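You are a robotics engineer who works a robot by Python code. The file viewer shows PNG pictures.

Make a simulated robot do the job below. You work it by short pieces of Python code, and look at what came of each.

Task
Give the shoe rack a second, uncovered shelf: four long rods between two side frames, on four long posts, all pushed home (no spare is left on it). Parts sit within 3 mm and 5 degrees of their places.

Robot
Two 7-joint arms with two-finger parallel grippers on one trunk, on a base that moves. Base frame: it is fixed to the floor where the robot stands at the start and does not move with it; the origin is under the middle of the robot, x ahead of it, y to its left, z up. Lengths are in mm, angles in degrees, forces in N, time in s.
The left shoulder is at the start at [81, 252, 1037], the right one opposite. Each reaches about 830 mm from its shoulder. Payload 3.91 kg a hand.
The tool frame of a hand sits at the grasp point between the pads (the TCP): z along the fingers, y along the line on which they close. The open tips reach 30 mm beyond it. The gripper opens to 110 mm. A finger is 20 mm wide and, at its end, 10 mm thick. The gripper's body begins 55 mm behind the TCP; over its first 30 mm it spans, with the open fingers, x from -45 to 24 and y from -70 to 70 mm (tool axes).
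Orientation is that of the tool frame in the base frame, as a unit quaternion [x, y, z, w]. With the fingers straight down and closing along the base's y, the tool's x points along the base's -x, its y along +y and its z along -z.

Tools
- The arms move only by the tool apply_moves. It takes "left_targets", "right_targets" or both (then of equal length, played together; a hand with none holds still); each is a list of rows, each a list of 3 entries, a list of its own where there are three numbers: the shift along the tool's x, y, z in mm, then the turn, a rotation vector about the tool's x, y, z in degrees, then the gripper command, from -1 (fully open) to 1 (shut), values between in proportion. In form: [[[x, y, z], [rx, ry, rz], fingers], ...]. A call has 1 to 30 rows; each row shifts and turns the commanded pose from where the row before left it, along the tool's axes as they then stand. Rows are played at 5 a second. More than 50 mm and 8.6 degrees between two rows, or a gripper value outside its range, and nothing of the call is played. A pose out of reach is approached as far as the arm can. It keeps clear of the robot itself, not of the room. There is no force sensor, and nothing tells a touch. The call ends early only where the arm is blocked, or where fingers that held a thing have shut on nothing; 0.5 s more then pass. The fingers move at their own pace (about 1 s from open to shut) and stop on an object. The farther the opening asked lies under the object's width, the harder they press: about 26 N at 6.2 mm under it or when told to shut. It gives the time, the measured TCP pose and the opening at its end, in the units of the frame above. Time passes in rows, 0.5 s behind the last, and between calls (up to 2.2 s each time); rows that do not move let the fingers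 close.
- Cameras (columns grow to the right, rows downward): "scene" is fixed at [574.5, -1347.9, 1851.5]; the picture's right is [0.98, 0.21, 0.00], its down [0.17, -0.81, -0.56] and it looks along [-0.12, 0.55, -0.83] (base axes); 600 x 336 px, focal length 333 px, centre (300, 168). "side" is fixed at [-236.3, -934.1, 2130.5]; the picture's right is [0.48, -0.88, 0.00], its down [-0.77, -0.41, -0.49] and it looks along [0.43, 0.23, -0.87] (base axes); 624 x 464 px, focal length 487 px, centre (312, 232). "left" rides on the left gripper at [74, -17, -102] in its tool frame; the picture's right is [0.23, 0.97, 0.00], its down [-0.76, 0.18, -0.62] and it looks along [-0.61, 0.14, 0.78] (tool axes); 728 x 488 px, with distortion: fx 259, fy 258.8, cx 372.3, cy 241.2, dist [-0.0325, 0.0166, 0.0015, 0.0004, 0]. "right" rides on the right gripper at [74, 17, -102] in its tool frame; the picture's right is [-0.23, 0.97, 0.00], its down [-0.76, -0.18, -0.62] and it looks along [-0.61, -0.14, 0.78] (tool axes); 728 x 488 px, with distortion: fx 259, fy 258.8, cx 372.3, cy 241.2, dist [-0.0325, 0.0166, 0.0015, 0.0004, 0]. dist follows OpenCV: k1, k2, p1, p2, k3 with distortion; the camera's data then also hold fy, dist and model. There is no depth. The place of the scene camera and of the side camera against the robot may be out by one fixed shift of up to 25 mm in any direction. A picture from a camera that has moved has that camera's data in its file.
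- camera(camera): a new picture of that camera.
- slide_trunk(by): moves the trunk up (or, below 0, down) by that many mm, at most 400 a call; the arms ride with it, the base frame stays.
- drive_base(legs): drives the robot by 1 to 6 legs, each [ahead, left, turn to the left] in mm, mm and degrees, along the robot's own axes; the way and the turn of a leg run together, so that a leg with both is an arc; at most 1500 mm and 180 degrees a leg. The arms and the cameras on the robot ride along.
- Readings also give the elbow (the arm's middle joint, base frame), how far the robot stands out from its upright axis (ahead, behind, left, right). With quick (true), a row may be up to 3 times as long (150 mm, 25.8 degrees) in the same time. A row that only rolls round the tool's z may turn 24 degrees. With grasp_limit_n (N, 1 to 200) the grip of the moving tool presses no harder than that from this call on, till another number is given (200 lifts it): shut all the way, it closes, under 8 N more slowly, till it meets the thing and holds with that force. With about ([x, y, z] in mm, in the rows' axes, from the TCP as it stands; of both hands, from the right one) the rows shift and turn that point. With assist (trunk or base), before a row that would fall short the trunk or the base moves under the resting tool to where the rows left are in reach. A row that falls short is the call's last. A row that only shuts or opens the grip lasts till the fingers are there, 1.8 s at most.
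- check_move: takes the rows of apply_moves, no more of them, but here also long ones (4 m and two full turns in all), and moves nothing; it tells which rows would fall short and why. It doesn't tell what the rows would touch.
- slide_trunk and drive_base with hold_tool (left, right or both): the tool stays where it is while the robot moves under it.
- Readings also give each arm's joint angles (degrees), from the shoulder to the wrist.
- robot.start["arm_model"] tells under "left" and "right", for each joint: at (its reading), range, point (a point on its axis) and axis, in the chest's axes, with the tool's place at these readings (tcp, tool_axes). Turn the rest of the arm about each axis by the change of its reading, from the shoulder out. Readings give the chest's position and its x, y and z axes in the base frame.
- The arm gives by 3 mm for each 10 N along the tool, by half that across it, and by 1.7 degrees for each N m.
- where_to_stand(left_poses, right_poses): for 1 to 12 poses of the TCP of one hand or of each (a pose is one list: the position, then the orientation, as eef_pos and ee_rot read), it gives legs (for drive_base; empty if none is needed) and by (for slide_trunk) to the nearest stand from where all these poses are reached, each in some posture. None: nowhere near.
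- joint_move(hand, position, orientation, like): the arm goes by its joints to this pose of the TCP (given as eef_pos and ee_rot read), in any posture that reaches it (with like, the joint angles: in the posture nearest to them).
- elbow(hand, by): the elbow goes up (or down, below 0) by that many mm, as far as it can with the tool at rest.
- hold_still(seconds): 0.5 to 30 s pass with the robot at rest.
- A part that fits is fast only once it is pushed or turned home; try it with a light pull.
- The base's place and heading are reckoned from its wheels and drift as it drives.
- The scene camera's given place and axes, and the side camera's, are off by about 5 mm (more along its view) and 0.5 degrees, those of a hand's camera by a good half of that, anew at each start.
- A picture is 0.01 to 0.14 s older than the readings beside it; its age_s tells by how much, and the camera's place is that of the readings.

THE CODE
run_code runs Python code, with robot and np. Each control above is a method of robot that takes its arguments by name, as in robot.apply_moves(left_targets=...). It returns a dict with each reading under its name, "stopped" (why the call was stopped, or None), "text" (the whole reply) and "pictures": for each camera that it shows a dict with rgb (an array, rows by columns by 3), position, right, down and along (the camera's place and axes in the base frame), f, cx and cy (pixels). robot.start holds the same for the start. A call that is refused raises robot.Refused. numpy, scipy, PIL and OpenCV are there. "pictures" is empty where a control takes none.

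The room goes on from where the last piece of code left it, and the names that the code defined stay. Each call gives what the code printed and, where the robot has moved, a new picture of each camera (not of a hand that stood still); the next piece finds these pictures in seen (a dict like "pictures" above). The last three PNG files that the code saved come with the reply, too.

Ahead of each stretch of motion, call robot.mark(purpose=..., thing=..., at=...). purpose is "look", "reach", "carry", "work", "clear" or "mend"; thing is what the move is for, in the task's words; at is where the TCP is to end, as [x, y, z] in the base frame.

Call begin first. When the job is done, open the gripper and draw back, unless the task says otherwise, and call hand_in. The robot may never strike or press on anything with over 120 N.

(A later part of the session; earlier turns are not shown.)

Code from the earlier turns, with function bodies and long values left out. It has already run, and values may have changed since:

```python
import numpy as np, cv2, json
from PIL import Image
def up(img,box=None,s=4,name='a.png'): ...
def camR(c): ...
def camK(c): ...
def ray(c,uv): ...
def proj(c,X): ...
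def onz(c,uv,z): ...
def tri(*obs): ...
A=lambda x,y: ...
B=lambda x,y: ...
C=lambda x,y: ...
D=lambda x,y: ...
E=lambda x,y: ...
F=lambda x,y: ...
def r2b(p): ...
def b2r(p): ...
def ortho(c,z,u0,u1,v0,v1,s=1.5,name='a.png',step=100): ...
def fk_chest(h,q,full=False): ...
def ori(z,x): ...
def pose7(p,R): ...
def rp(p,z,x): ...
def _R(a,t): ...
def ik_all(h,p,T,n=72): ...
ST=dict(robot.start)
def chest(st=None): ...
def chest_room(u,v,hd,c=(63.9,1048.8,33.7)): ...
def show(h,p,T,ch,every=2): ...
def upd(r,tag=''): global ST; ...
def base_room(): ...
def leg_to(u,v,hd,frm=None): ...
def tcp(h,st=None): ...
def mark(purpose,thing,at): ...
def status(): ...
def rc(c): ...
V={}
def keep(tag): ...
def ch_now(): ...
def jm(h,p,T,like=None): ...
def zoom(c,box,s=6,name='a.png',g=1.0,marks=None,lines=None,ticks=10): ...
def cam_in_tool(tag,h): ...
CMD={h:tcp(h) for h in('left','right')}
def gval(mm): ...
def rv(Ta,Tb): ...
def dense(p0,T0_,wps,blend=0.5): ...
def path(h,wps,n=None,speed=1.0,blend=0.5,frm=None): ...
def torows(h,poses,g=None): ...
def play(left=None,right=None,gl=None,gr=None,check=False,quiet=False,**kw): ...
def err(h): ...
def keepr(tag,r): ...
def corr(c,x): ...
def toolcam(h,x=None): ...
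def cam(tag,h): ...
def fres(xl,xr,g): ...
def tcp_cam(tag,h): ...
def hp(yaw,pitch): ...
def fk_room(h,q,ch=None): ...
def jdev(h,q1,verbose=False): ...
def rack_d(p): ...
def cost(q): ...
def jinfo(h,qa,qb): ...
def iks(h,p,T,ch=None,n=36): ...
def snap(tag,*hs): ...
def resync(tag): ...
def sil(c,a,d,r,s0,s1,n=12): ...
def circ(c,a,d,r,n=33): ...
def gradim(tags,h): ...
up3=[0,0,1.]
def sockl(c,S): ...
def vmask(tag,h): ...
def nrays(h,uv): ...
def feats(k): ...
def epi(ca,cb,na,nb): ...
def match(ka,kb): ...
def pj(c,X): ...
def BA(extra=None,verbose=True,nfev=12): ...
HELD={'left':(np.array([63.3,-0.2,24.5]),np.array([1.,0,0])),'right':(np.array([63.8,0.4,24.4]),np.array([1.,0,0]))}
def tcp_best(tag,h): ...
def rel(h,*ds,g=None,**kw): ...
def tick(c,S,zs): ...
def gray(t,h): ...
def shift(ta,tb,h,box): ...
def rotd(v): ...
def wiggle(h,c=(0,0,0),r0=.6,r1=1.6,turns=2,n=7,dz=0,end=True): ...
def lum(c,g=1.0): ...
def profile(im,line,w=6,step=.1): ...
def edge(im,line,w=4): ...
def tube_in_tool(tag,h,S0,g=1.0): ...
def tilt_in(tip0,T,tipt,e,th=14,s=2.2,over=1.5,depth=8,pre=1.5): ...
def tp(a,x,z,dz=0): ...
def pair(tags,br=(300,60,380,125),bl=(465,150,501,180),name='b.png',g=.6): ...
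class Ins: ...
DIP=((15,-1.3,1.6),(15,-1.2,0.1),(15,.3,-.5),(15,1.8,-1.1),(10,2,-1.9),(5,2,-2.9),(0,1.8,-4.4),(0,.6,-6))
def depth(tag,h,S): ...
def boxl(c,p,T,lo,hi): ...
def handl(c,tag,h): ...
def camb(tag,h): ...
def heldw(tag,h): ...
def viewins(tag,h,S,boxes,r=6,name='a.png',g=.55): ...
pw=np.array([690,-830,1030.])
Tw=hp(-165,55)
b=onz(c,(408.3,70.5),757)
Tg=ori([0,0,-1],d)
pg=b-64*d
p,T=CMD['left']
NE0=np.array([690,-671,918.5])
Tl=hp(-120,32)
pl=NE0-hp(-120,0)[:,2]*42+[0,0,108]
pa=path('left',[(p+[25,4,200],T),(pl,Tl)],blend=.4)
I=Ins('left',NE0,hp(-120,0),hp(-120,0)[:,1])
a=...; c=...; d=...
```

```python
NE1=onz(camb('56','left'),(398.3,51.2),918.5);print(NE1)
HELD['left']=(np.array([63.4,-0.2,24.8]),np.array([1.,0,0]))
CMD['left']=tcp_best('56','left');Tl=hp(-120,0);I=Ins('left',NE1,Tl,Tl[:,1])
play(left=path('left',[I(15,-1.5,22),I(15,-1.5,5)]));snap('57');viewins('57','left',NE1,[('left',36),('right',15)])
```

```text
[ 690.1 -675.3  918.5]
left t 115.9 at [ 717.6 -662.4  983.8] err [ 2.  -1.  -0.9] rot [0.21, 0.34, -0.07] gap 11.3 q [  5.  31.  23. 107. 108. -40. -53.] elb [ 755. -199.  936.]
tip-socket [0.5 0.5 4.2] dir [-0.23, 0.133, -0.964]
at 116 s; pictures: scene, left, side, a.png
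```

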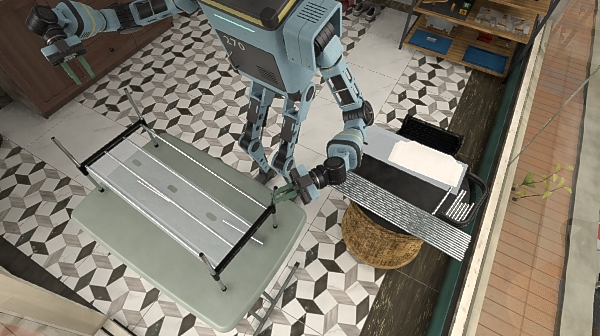

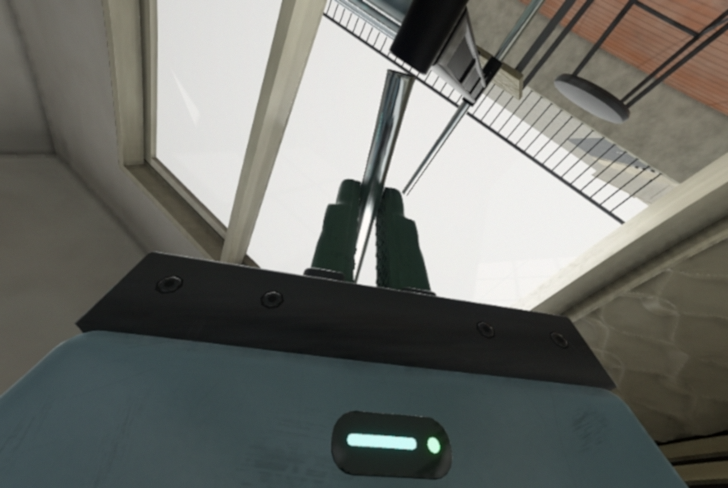

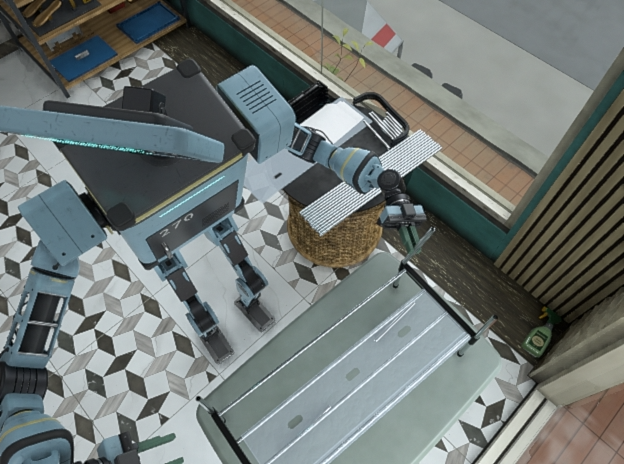

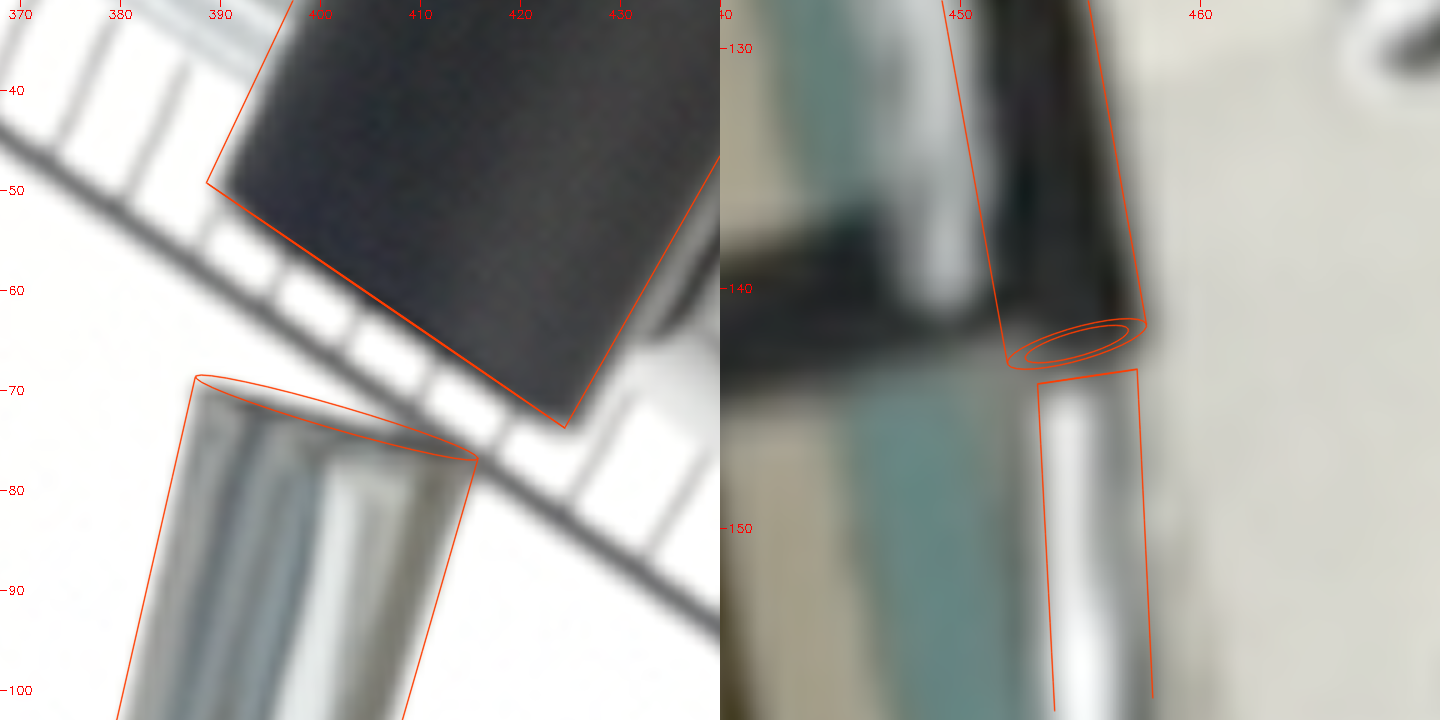

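```python
I.off=Tl[:,2]*.6-I.e*1.0+[0,0,.8]
mark('work','long post',I(0,0,-25)[0])
play(left=[I(*a) for a in DIP]);snap('58')
if depth('58','left',NE1)>3.5:
    play(left=[I(0,.3,z) for z in(-13,-20,-24,-28)]);snap('59');depth('59','left',NE1)
```

```text
left t 117.9 at [ 701.9 -653.6  981.3] err [-0.   0.6  4.6] rot [-0.71, 0.56, 0.09] gap 11.3 q [  4.  27.  24. 110. 105. -41. -68.] elb [ 731. -190.  923.]
depth [0.8 0.2 0. ]
at 118 s; pictures: scene, left, side
```

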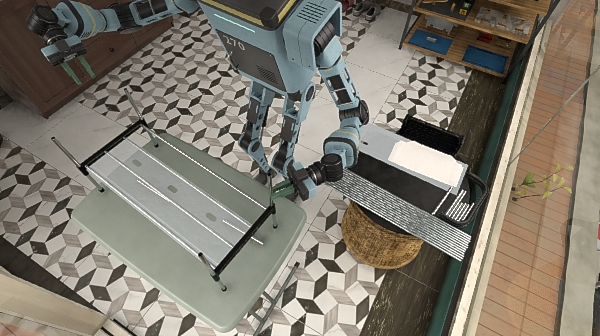

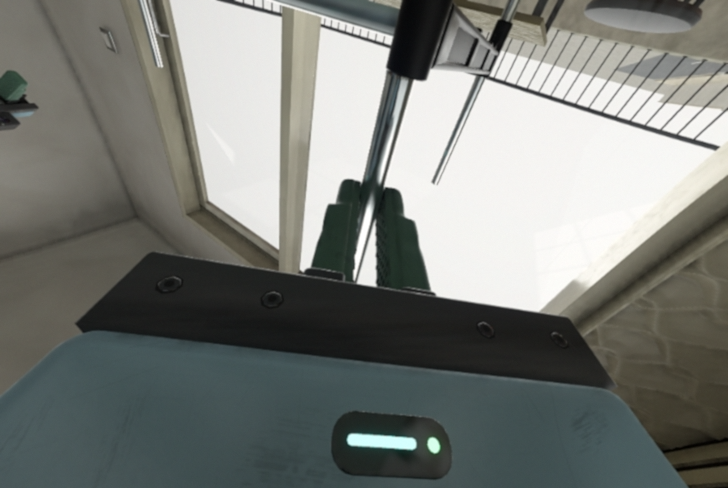

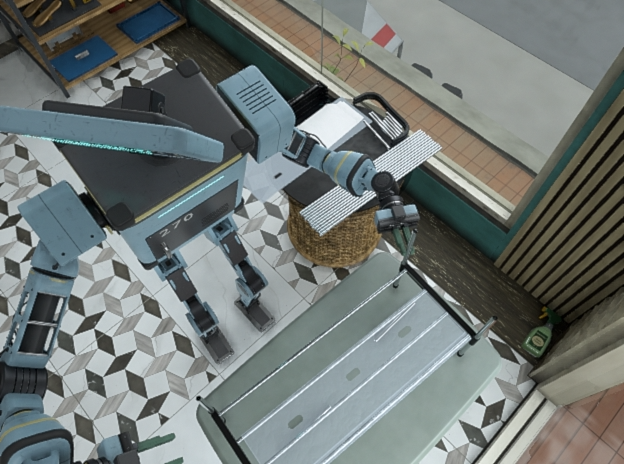

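```python
viewins('58','left',NE1,[('left',36),('right',15)])
```

```text
tip-socket [-0.8 -0.2 -0. ] dir [-0.01, -0.012, -1.0]
at 118 s; pictures: a.png
```

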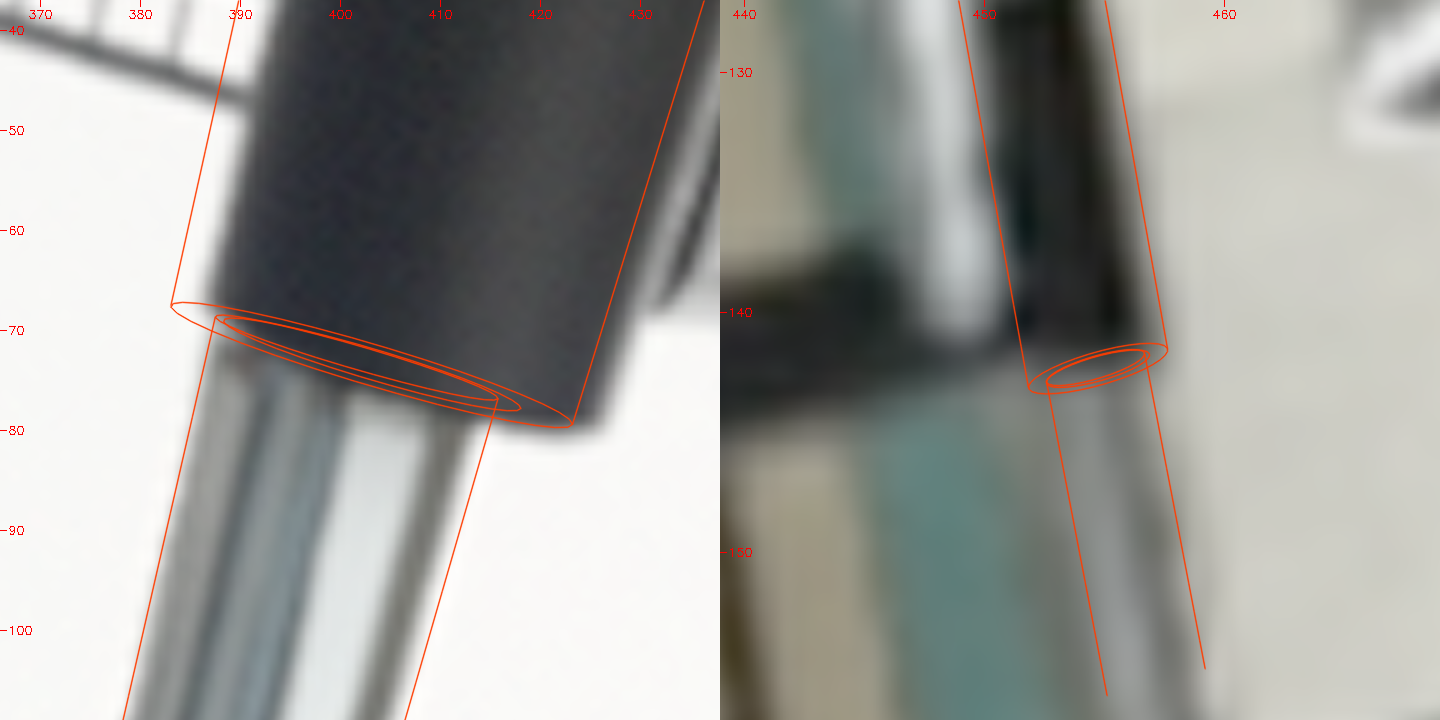

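```python
I.off=Tl[:,2]*.5+[0,0,1.2]
mark('mend','long post',I(0,0,-25)[0])
play(left=[I(*a) for a in ((0,-.5,-1),(7.5,-1,2.5),(15,-1,2.5))+DIP]);snap('58b')
if depth('58b','left',NE1)>3:
    play(left=[I(0,.3,z) for z in(-13,-20,-24,-28)]);snap('59');depth('59','left',NE1)
else: viewins('58b','left',NE1,[('left',36),('right',15)])
```

```text
left t 120.5 at [ 704.5 -656.1  975. ] err [ 1.6 -1.5 -2.1] rot [-0.15, 0.41, 0.09] gap 11.3 q [  4.  27.  23. 109. 105. -41. -68.] elb [ 736. -191.  926.]
depth [-0.6  1.6  6.4]
left t 121.7 at [ 702.6 -653.9  957.9] err [-0.   0.6  2.8] rot [-0.28, 0.07, -0.07] gap 11.3 q [  4.  25.  23. 106. 106. -42. -73.] elb [ 725. -193.  918.]
depth [-0.3 -0.4 24.1]
at 122 s; pictures: scene, left, side
```

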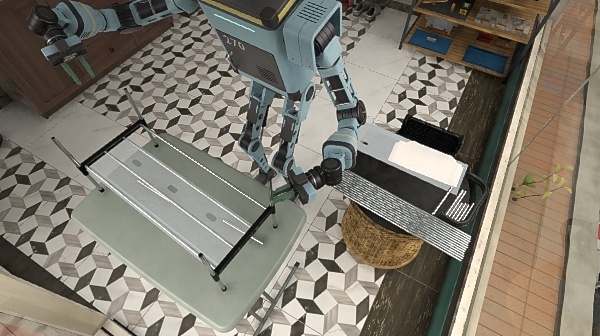

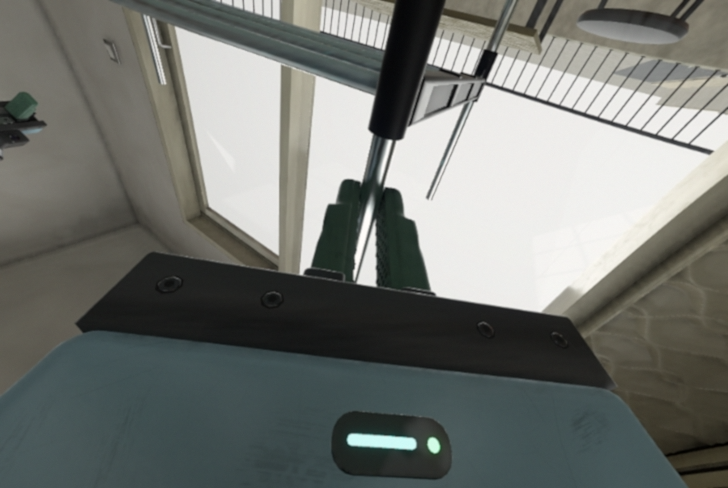

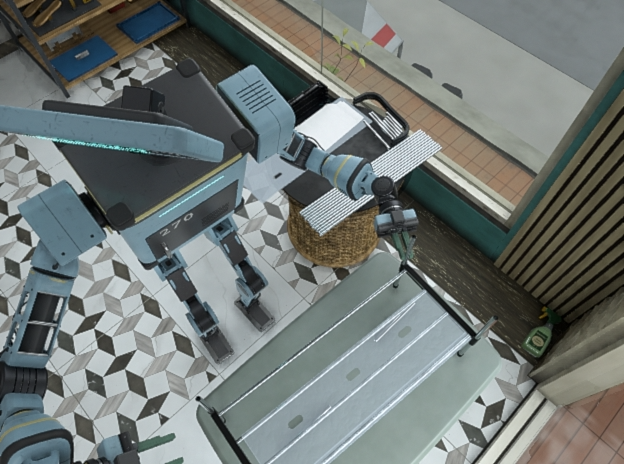

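```python
mark('clear','long post',[745,-570,1000])
play(left=[I(0,.3,-26),I(0,.3,-26)],gl=[1,gval(44)],quiet=True)
p,T=CMD['left'];pa=path('left',[(p-T[:,2]*55+[0,0,10],T),(np.array([750,-570,990.]),hp(-110,35))])
play(left=pa);snap('60')
def sweep(lg,pts_,n=7):
    u0,v0,h0=base_room();loc=[_R(2,-np.radians(h0))@(np.array(q)-[u0,v0,0]) for q in pts_]
    for s in np.linspace(0,1,n):
        t=np.radians(lg[2])*s;Vm=np.eye(2) if abs(t)<1e-6 else np.array([[np.sin(t),-(1-np.cos(t))],[1-np.cos(t),np.sin(t)]])/t
        o=np.array([u0,v0,0])+_R(2,np.radians(h0))@np.r_[Vm@np.array(lg[:2])*s,0]
        print(np.round(o[:2]),[np.round(o+_R(2,np.radians(h0)+t)@q).astype(int).tolist() for q in loc])
lg=leg_to(515,300,-11);print(lg)
sweep(lg,[tcp('left')[0],tcp('right')[0],b2r(ST['right_elbow']),b2r(ST['left_elbow'])])
```

```text
left t 124.5 at [ 750.8 -571.2  990.4] err [ 0.8 -1.2  0.4] rot [-0.05, 0.28, 0.02] gap 44.6 q [-23.  49.  40. 130.  72. -48. -12.] elb [ 839. -121. 1046.]
[-277.03385637769526, 496.22704179443446, 81.0]
[ 317. -183.] [[751, -571, 990], [-37, -696, 1128], [-198, -381, 1101], [839, -121, 1046]]
[ 395. -130.] [[908, -406, 990], [171, -712, 1128], [-59, -443, 1101], [888, 52, 1046]]
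[459. -61.] [[1022, -209, 990], [377, -678, 1128], [90, -471, 1101], [896, 231, 1046]]
[505.  22.] [[1087, 9, 990], [569, -598, 1128], [242, -463, 1101], [862, 408, 1046]]
[530. 113.] [[1100, 236, 990], [738, -474, 1128], [388, -420, 1101], [787, 572, 1046]]
[534. 207.] [[1058, 460, 990], [872, -315, 1128], [520, -344, 1101], [677, 714, 1046]]
[515. 300.] [[966, 668, 990], [966, -129, 1128], [630, -240, 1101], [536, 826, 1046]]
at 125 s; pictures: scene, left, side
```

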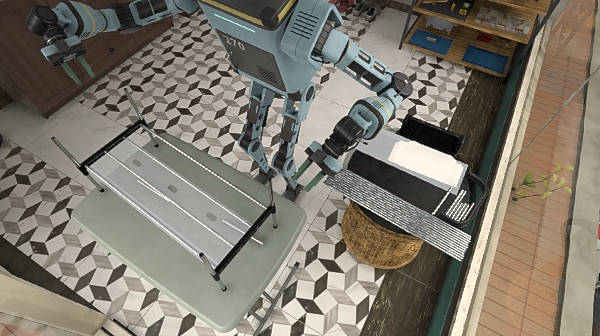

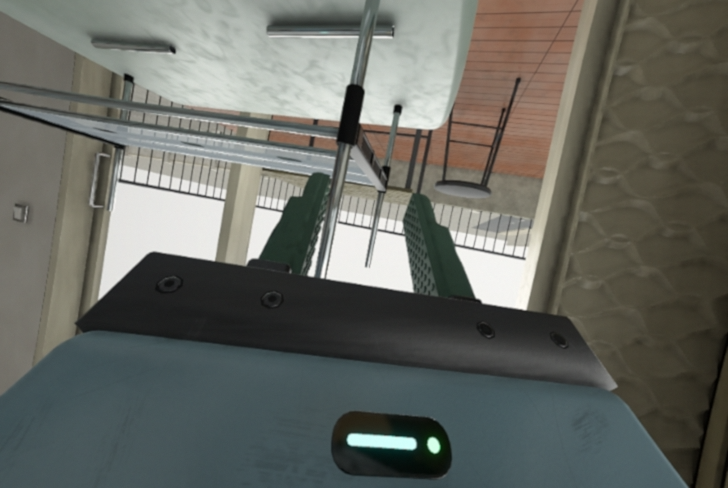

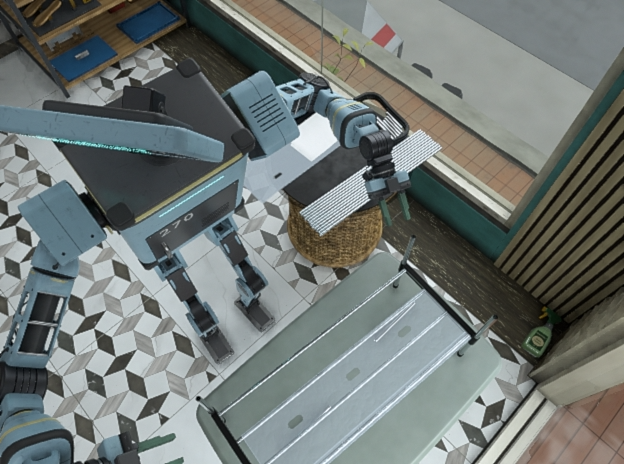

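```python
mid=(335,190,-85);l1=leg_to(*mid);l2=leg_to(505,310,-11,frm=mid);print(l1,l2)
sweep(l1,[tcp('left')[0],tcp('right')[0],b2r(ST['right_elbow'])],5)
mark('reach','side frames',[956,678,990])
r=upd(robot.drive_base(legs=[l1,l2]));resync('61');status()
```

```text
[-372.64262564152574, 28.134749441302038, 7.0] [26.36977859480564, 221.72264894411578, 74.0]
[ 317. -183.] [[751, -571, 990], [-37, -696, 1128], [-198, -381, 1101]]
[326. -90.] [[771, -465, 990], [-12, -614, 1128], [-183, -304, 1101]]
[332.   3.] [[789, -358, 990], [10, -530, 1128], [-170, -226, 1101]]
[335.  97.] [[803, -250, 990], [30, -447, 1128], [-160, -148, 1101]]
[335. 190.] [[813, -142, 990], [47, -362, 1128], [-152, -69, 1101]]
t 130.2 base [508.9 319.6  -9.2] trunk [-468.0, 46.0] out [575.0, 280.0, 589.0, 586.0]
left [950.6 695.5 989. ] z [0.725, -0.383, -0.573] x [-0.51, 0.26, -0.82] gap 44.6 q [-23.  49.  40. 129.  72. -48. -12.] elb [ 516.  841. 1044.]
right [ 974.3 -101.1 1127.9] z [0.308, 0.764, -0.568] x [-0.216, -0.525, -0.823] gap 36.4 q [ 67.  53. -21.  84. 110. -90. -54.] elb [ 640. -221. 1099.]
at 130 s; pictures: scene, right, left, side
```

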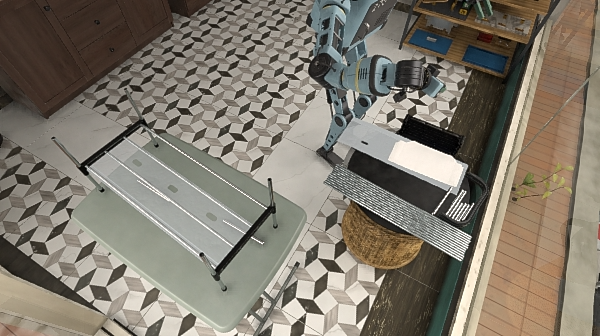

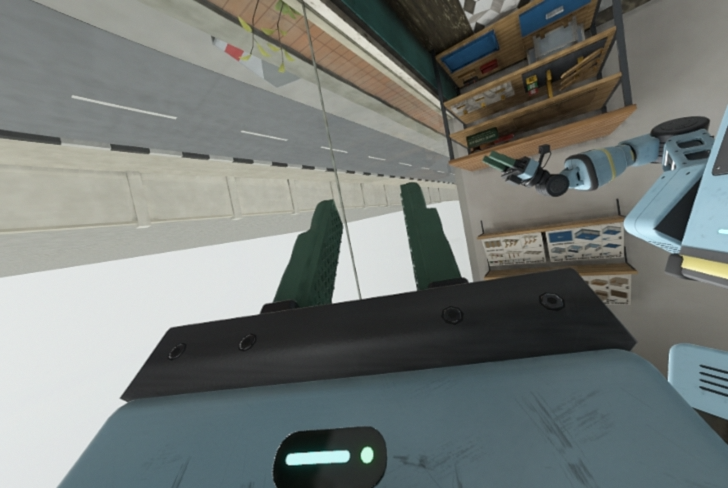

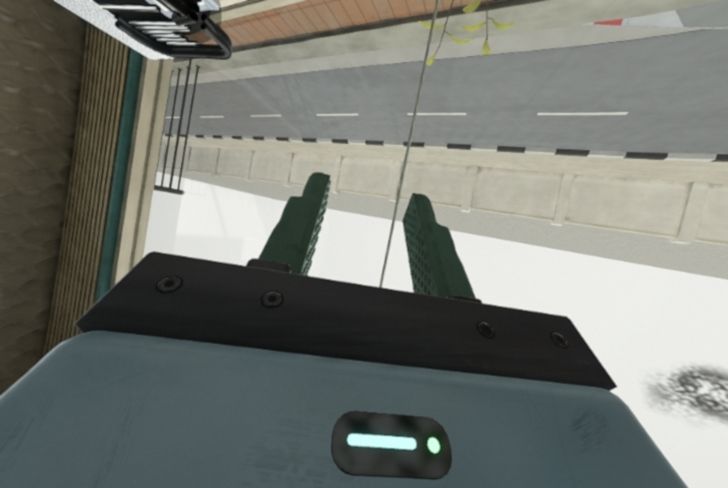

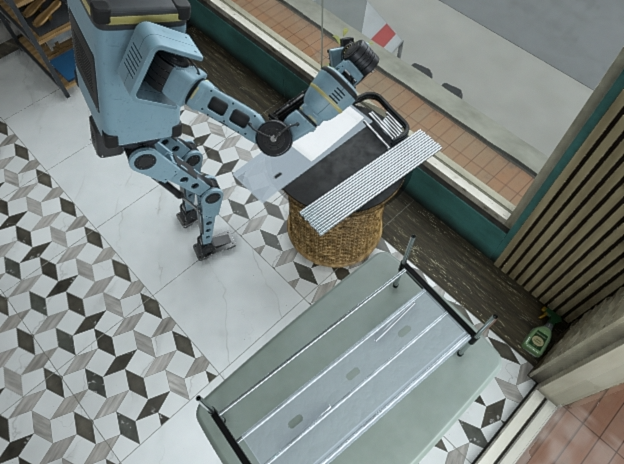

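```python
zoom(V['61']['right'],(470,210,650,320),7,'b.png',.8)
Ts=ori([0,0,-1],[-1,-.04,0]);pl=np.array([912,215,790.]);pr=np.array([930,0,820.])
mark('reach','side frame',pl)
pa=path('left',[(pl,Ts)]);pb=path('right',[(pr,hp(25,80))],n=len(pa))
if 'every row' in play(left=pa,right=pb,check=True): play(left=pa,right=pb,gl=gval(50),gr=gval(50));snap('62')
```

```text
every row is in reach
left t 133.3 at [911.  213.  791.9] err [-1.  -2.   1.9] rot [0.39, -0.15, -0.11] gap 50.3 q [  43.  -10.  -42.   80.   10. -105.   56.] elb [730. 456. 931.]
right t 133.3 at [930.    0.6 818.8] err [ 0.   0.6 -1.2] rot [-0.13, -0.04, 0.1] gap 50.2 q [ 51.  42. -49. 101.  50. -84.   9.] elb [ 634. -165. 1008.]
at 133 s; pictures: scene, right, left, side, b.png
```

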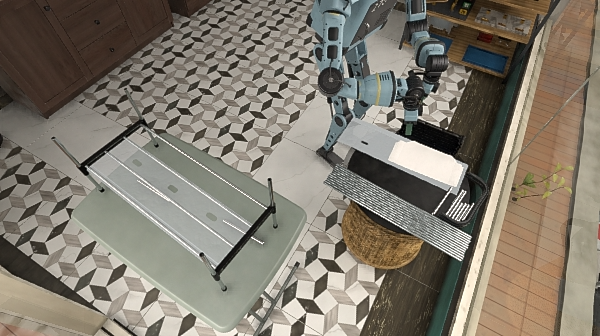

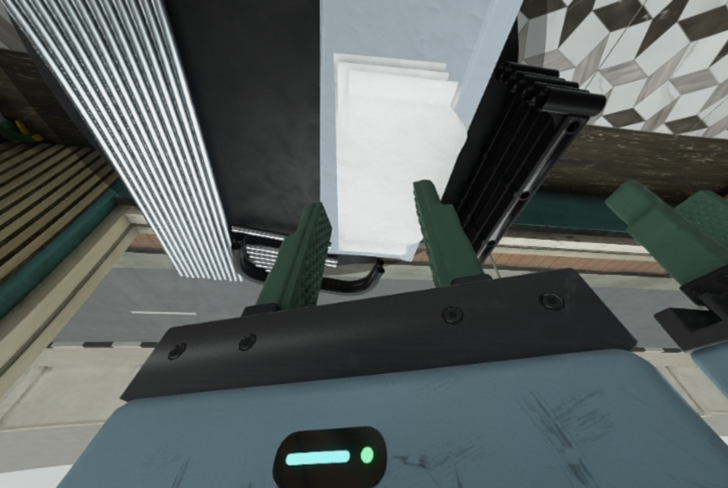

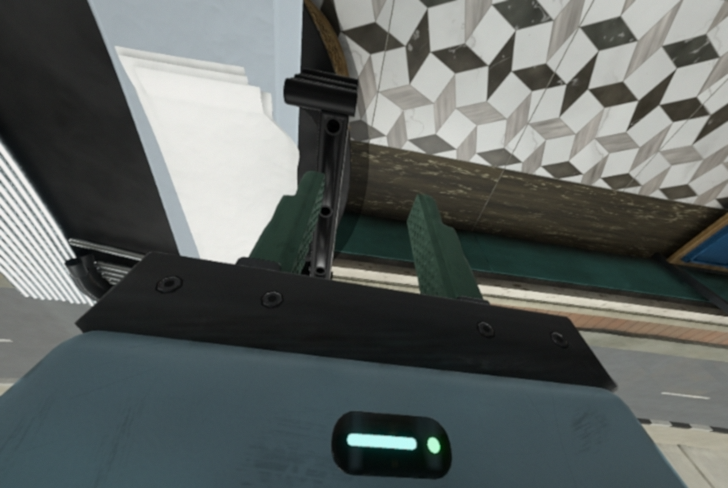

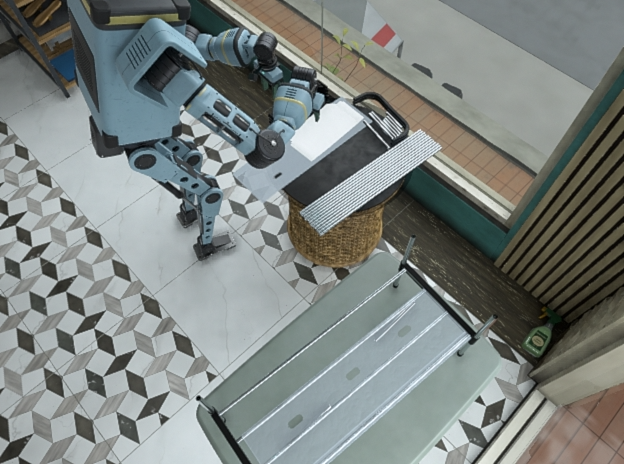

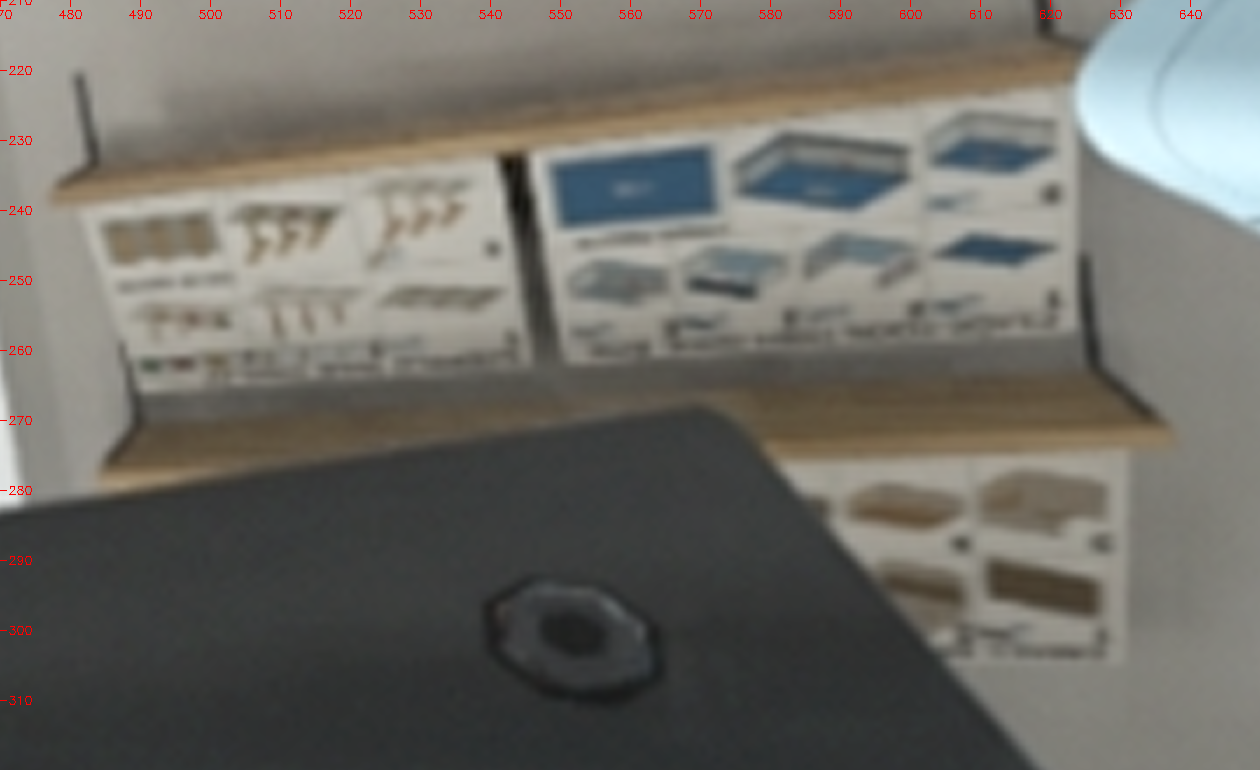

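```python
L,R_=camb('62','left'),camb('62','right')
zoom(L,(270,60,380,285),6.5,'a.png',.45)
zoom(R_,(465,55,620,270),7,'b.png',.45)
zoom(L,(275,65,370,150),14,'c.png',.45)
```

```text
at 133 s; pictures: a.png, b.png, c.png
```

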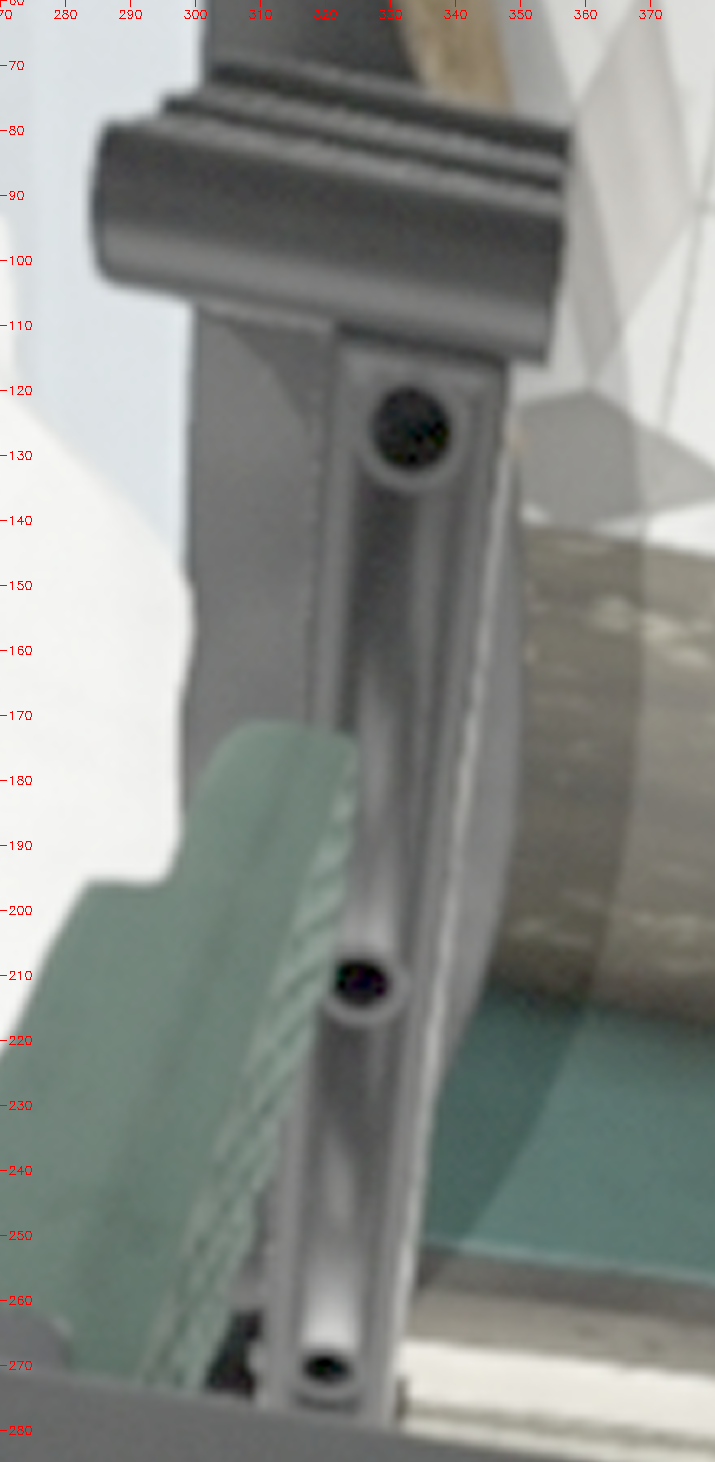

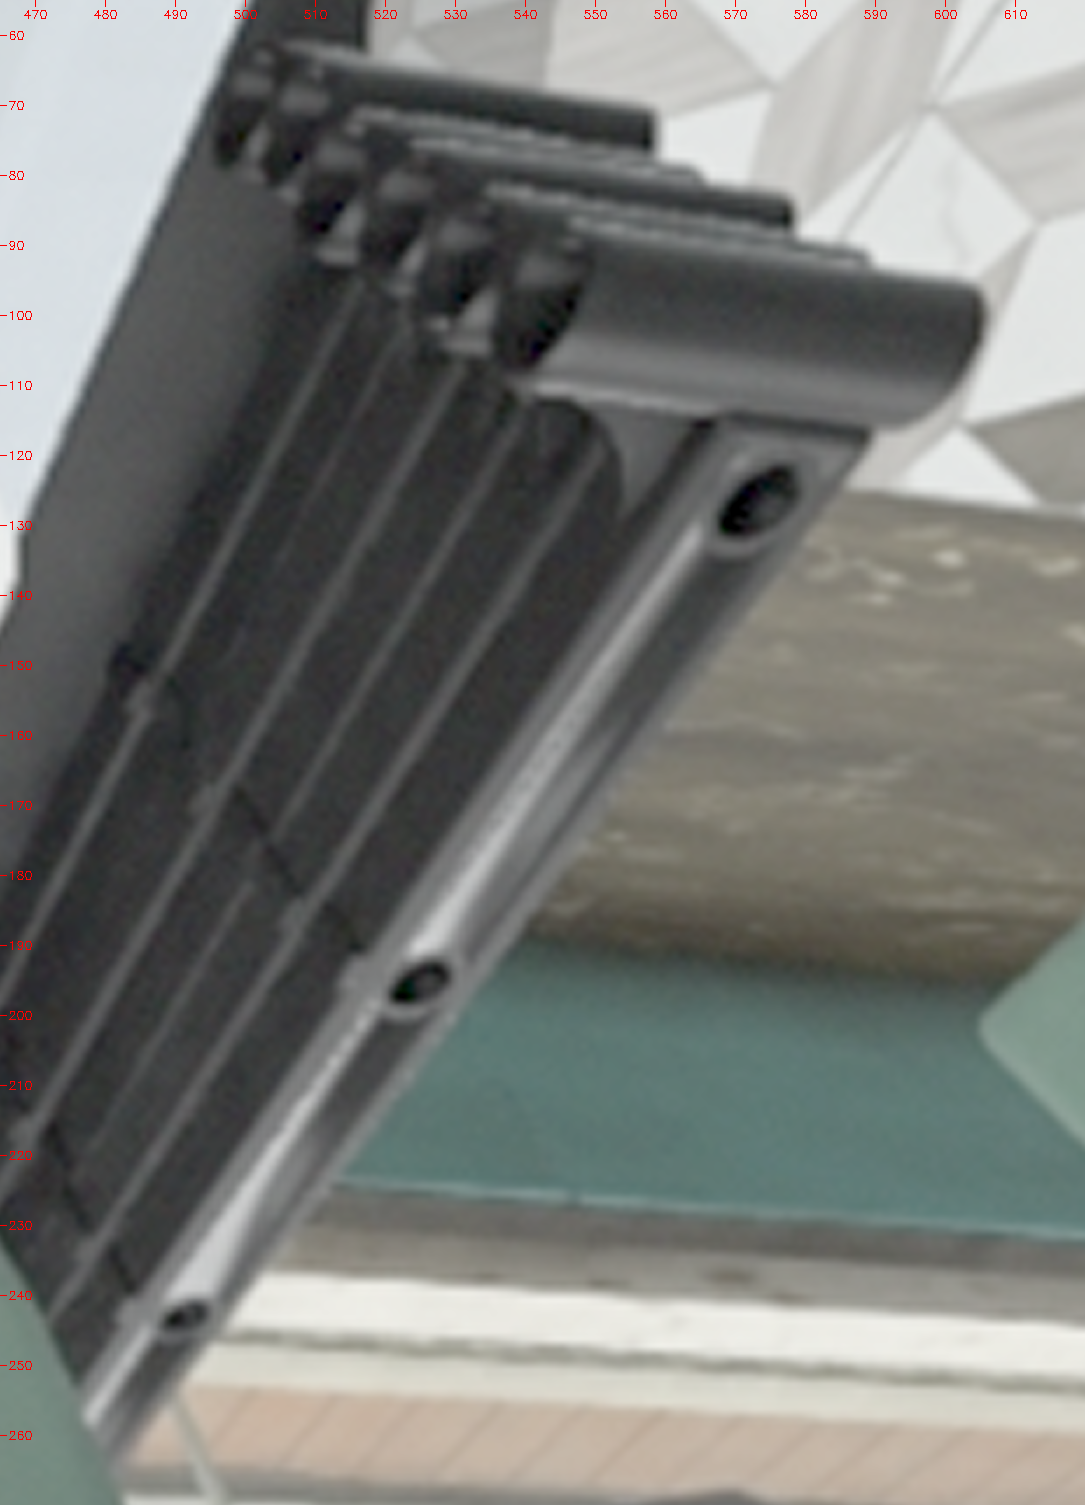

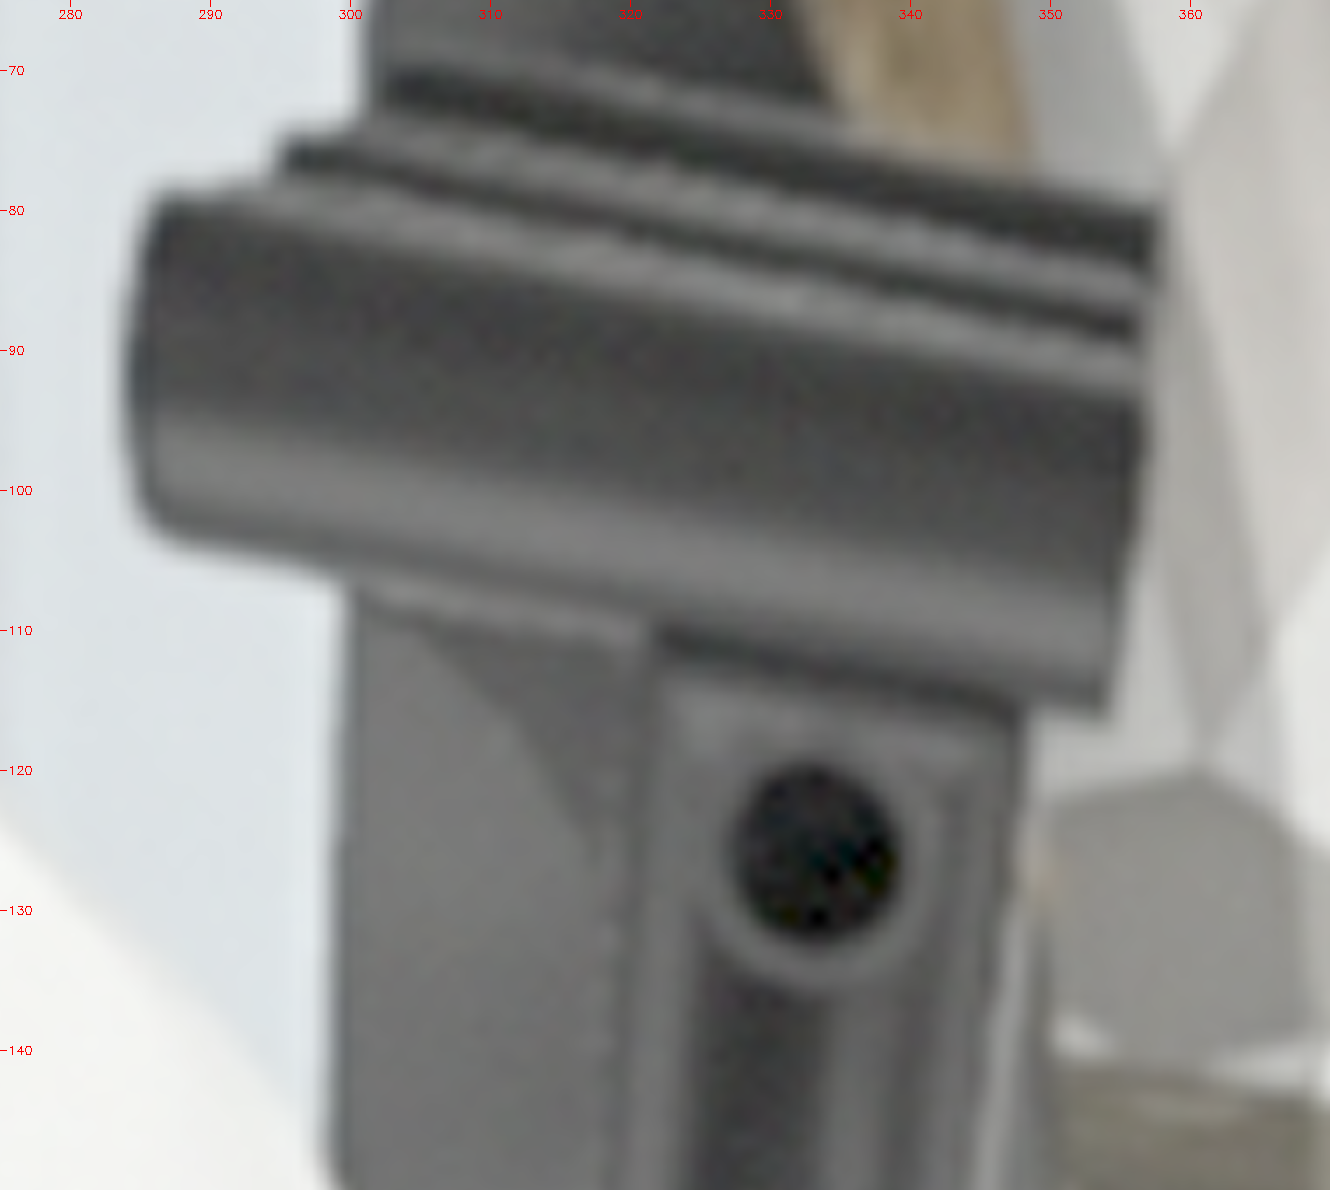

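```python
H=[tri((L,a),(R_,b)) for a,b in(((333.3,126),(573.3,126.7)),((325.6,211),(524.7,195.3)),((320,270),(491.3,243)))]
for h_ in H: print(*h_)
H=np.array([h_[0] for h_ in H]);print(np.linalg.norm(np.diff(H,axis=0),axis=1))
tb=tri((L,(287,91)),(R_,(542,98.5)));tt=tri((L,(355.7,104.5)),(R_,(598,105.7)));print(tb,tt,np.linalg.norm(tb[0]-tt[0]))
z=H[0,2];print('hole d',np.linalg.norm(onz(L,(326.9,125),z)-onz(L,(339.7,127),z)),np.linalg.norm(onz(L,(334,119.2),z)-onz(L,(332.6,132.8),z)))
zc=(tb[0][2]+tt[0][2])/2;fx=(H[2]-H[0]);fx[2]=0;fx/=np.linalg.norm(fx);fy=np.cross(up3,fx);print(np.degrees(np.arctan2(fx[1],fx[0])))
def loc(p): return np.round([(p-H[0])@fx,(p-H[0])@fy,p[2]],1)
print('tube',[loc(onz(L,uv,zc)) for uv in((287,78.3),(287,103.5),(357,92.7),(354.4,116.6))])
print('bar',[loc(onz(L,uv,zc+8.5)) for uv in((321.3,112),(348.3,116.5),(318.3,165),(342.3,165))])
print('stack',[onz(R_,uv,zz) for uv,zz in(((542,98.5),zc),((530.5,93.5),zc-17.2),((500,70),zc-86))])
print('paper',tri((L,(114.5,46.5)),(R_,(333.5,53.5))))
```

```text
[899.3 182.2 685.8] [0.5, 0.5]
[976.  188.5 685.5] [0.6, 0.6]
[1054.7  194.5  685.9] [0.5, 0.5]
[76.9 79. ]
(array([886.5, 144.6, 677. ]), [0.5, 0.5]) (array([881.6, 195.1, 679.3]), [0.8, 0.8]) 50.73489386516464
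hole d 9.64212348097844 10.000207679323035
4.553696833449848
tube [array([-23.6, -36.1, 678.1]), array([ -7.1, -36.2, 678.1]), array([-23.6,  14. , 678.1]), array([ -7.1,  14.5, 678.1])]
bar [array([ -7.8,  -9.5, 686.6]), array([ -8.4,  10.2, 686.6]), array([ 33.2,  -9.1, 686.6]), array([ 29.6,  10.3, 686.6])]
stack [array([885.7, 143.7, 678.1]), array([887.7, 143. , 660.9]), array([887.8, 141.3, 592.1])]
paper (array([910.4, -33.3, 589.3]), [1.0, 1.0])
at 133 s; pictures: none, as the robot has not moved
```

```python
Fc=(H[1]+H[2])/2;print(Fc,H[0]+118.4*fx);Fc=(Fc+H[0]+118.4*fx)/2
Ts=ori([0,0,-1],-fx);pg=np.array([Fc[0],Fc[1],702.5])+fy*.4
CMD['left']=tcp_best('62','left')
mark('reach','side frame',pg)
play(left=path('left',[(pg+[0,0,40],Ts),(pg,Ts)],speed=.7),gl=gval(44));snap('63')
# frame model: origin mid-bar on the rod line; X along its length, Y up, Z out of the back (holes at Z=-8.5)
HX=np.array([-118.4,-39.5,39.5,118.4]);TX=133.8
def framel(c,o,R,holes=True):
    W=lambda q:o+R@np.array(q,float);out=boxl(c,o,R,(-126,-10,-8.5),(126,10,8.5))
    for s in(1,-1): out+=sil(c,W([s*TX,0,0]),R[:,1],8.5,-36,14)+[circ(c,W([s*TX,y,0]),R[:,1],8.5) for y in(-36,14)]
    if holes: out+=[circ(c,W([x,0,-8.5]),R[:,2],5.3) for x in HX]
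    return out
Fo=np.array([Fc[0],Fc[1],677.3]);L,R_=camb('63','left'),camb('63','right')
zoom(L,(280,0,480,290),4.5,'a.png',.45,lines=framel(L,Fo,Ts));zoom(R_,(440,55,620,290),5.5,'b.png',.45,lines=framel(R_,Fo,Ts))
```

```text
[1015.3  191.5  685.7] [1017.4  191.6  685.8]
clock: 135.7
left_eef_pos: [1009.6, -227.5, 726.4]
left_ee_rot: [0.166, 0.986, -0.002, -0.002]
left_finger_gap: 44.5
left_joint angles: [69.5, -17.8, -59.3, 23.3, 38.2, -71.5, 53.1]
left_elbow: [905.3, 39.2, 1037.1]
left hand out of reach, approached as far as the arm can: row 6 (row 6: the arm would meet the robot's body; short by 12.0 mm and 0.0 degrees)
right_eef_pos: [853.2, -370.1, 818.8]
right_ee_rot: [-0.015, 0.996, 0.0, 0.088]
right_finger_gap: 50.2
right_joint angles: [51.2, 42.1, -49.4, 101.4, 50.0, -83.5, 9.0]
right_elbow: [513.4, -405.1, 1008.9]
left joints allow a turn about the tool's z of: [230.0, 0.0]
trunk travel left (down, up): [-468.0, 46.0]
robot x, y, heading: [594.2, 90.4, -32.7]
stands out: [574.0, 280.0, 321.0, 539.0]
chest position: [608.6, 79.8, 1219.7]
chest axes: [[0.8022, -0.5161, -0.3001], [0.541, 0.841, -0.0002], [0.2524, -0.1622, 0.9539]]
left t 135.7 at [1016.6  193.9  726.4] err [ 0.3  2.  23.9] rot [-0.28, 0.17, -0.17] gap 44.5 q [ 70. -18. -59.  23.  38. -72.  53.] elb [ 815.  397. 1037.]
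at 136 s; pictures: scene, left, side, a.png, b.png
```

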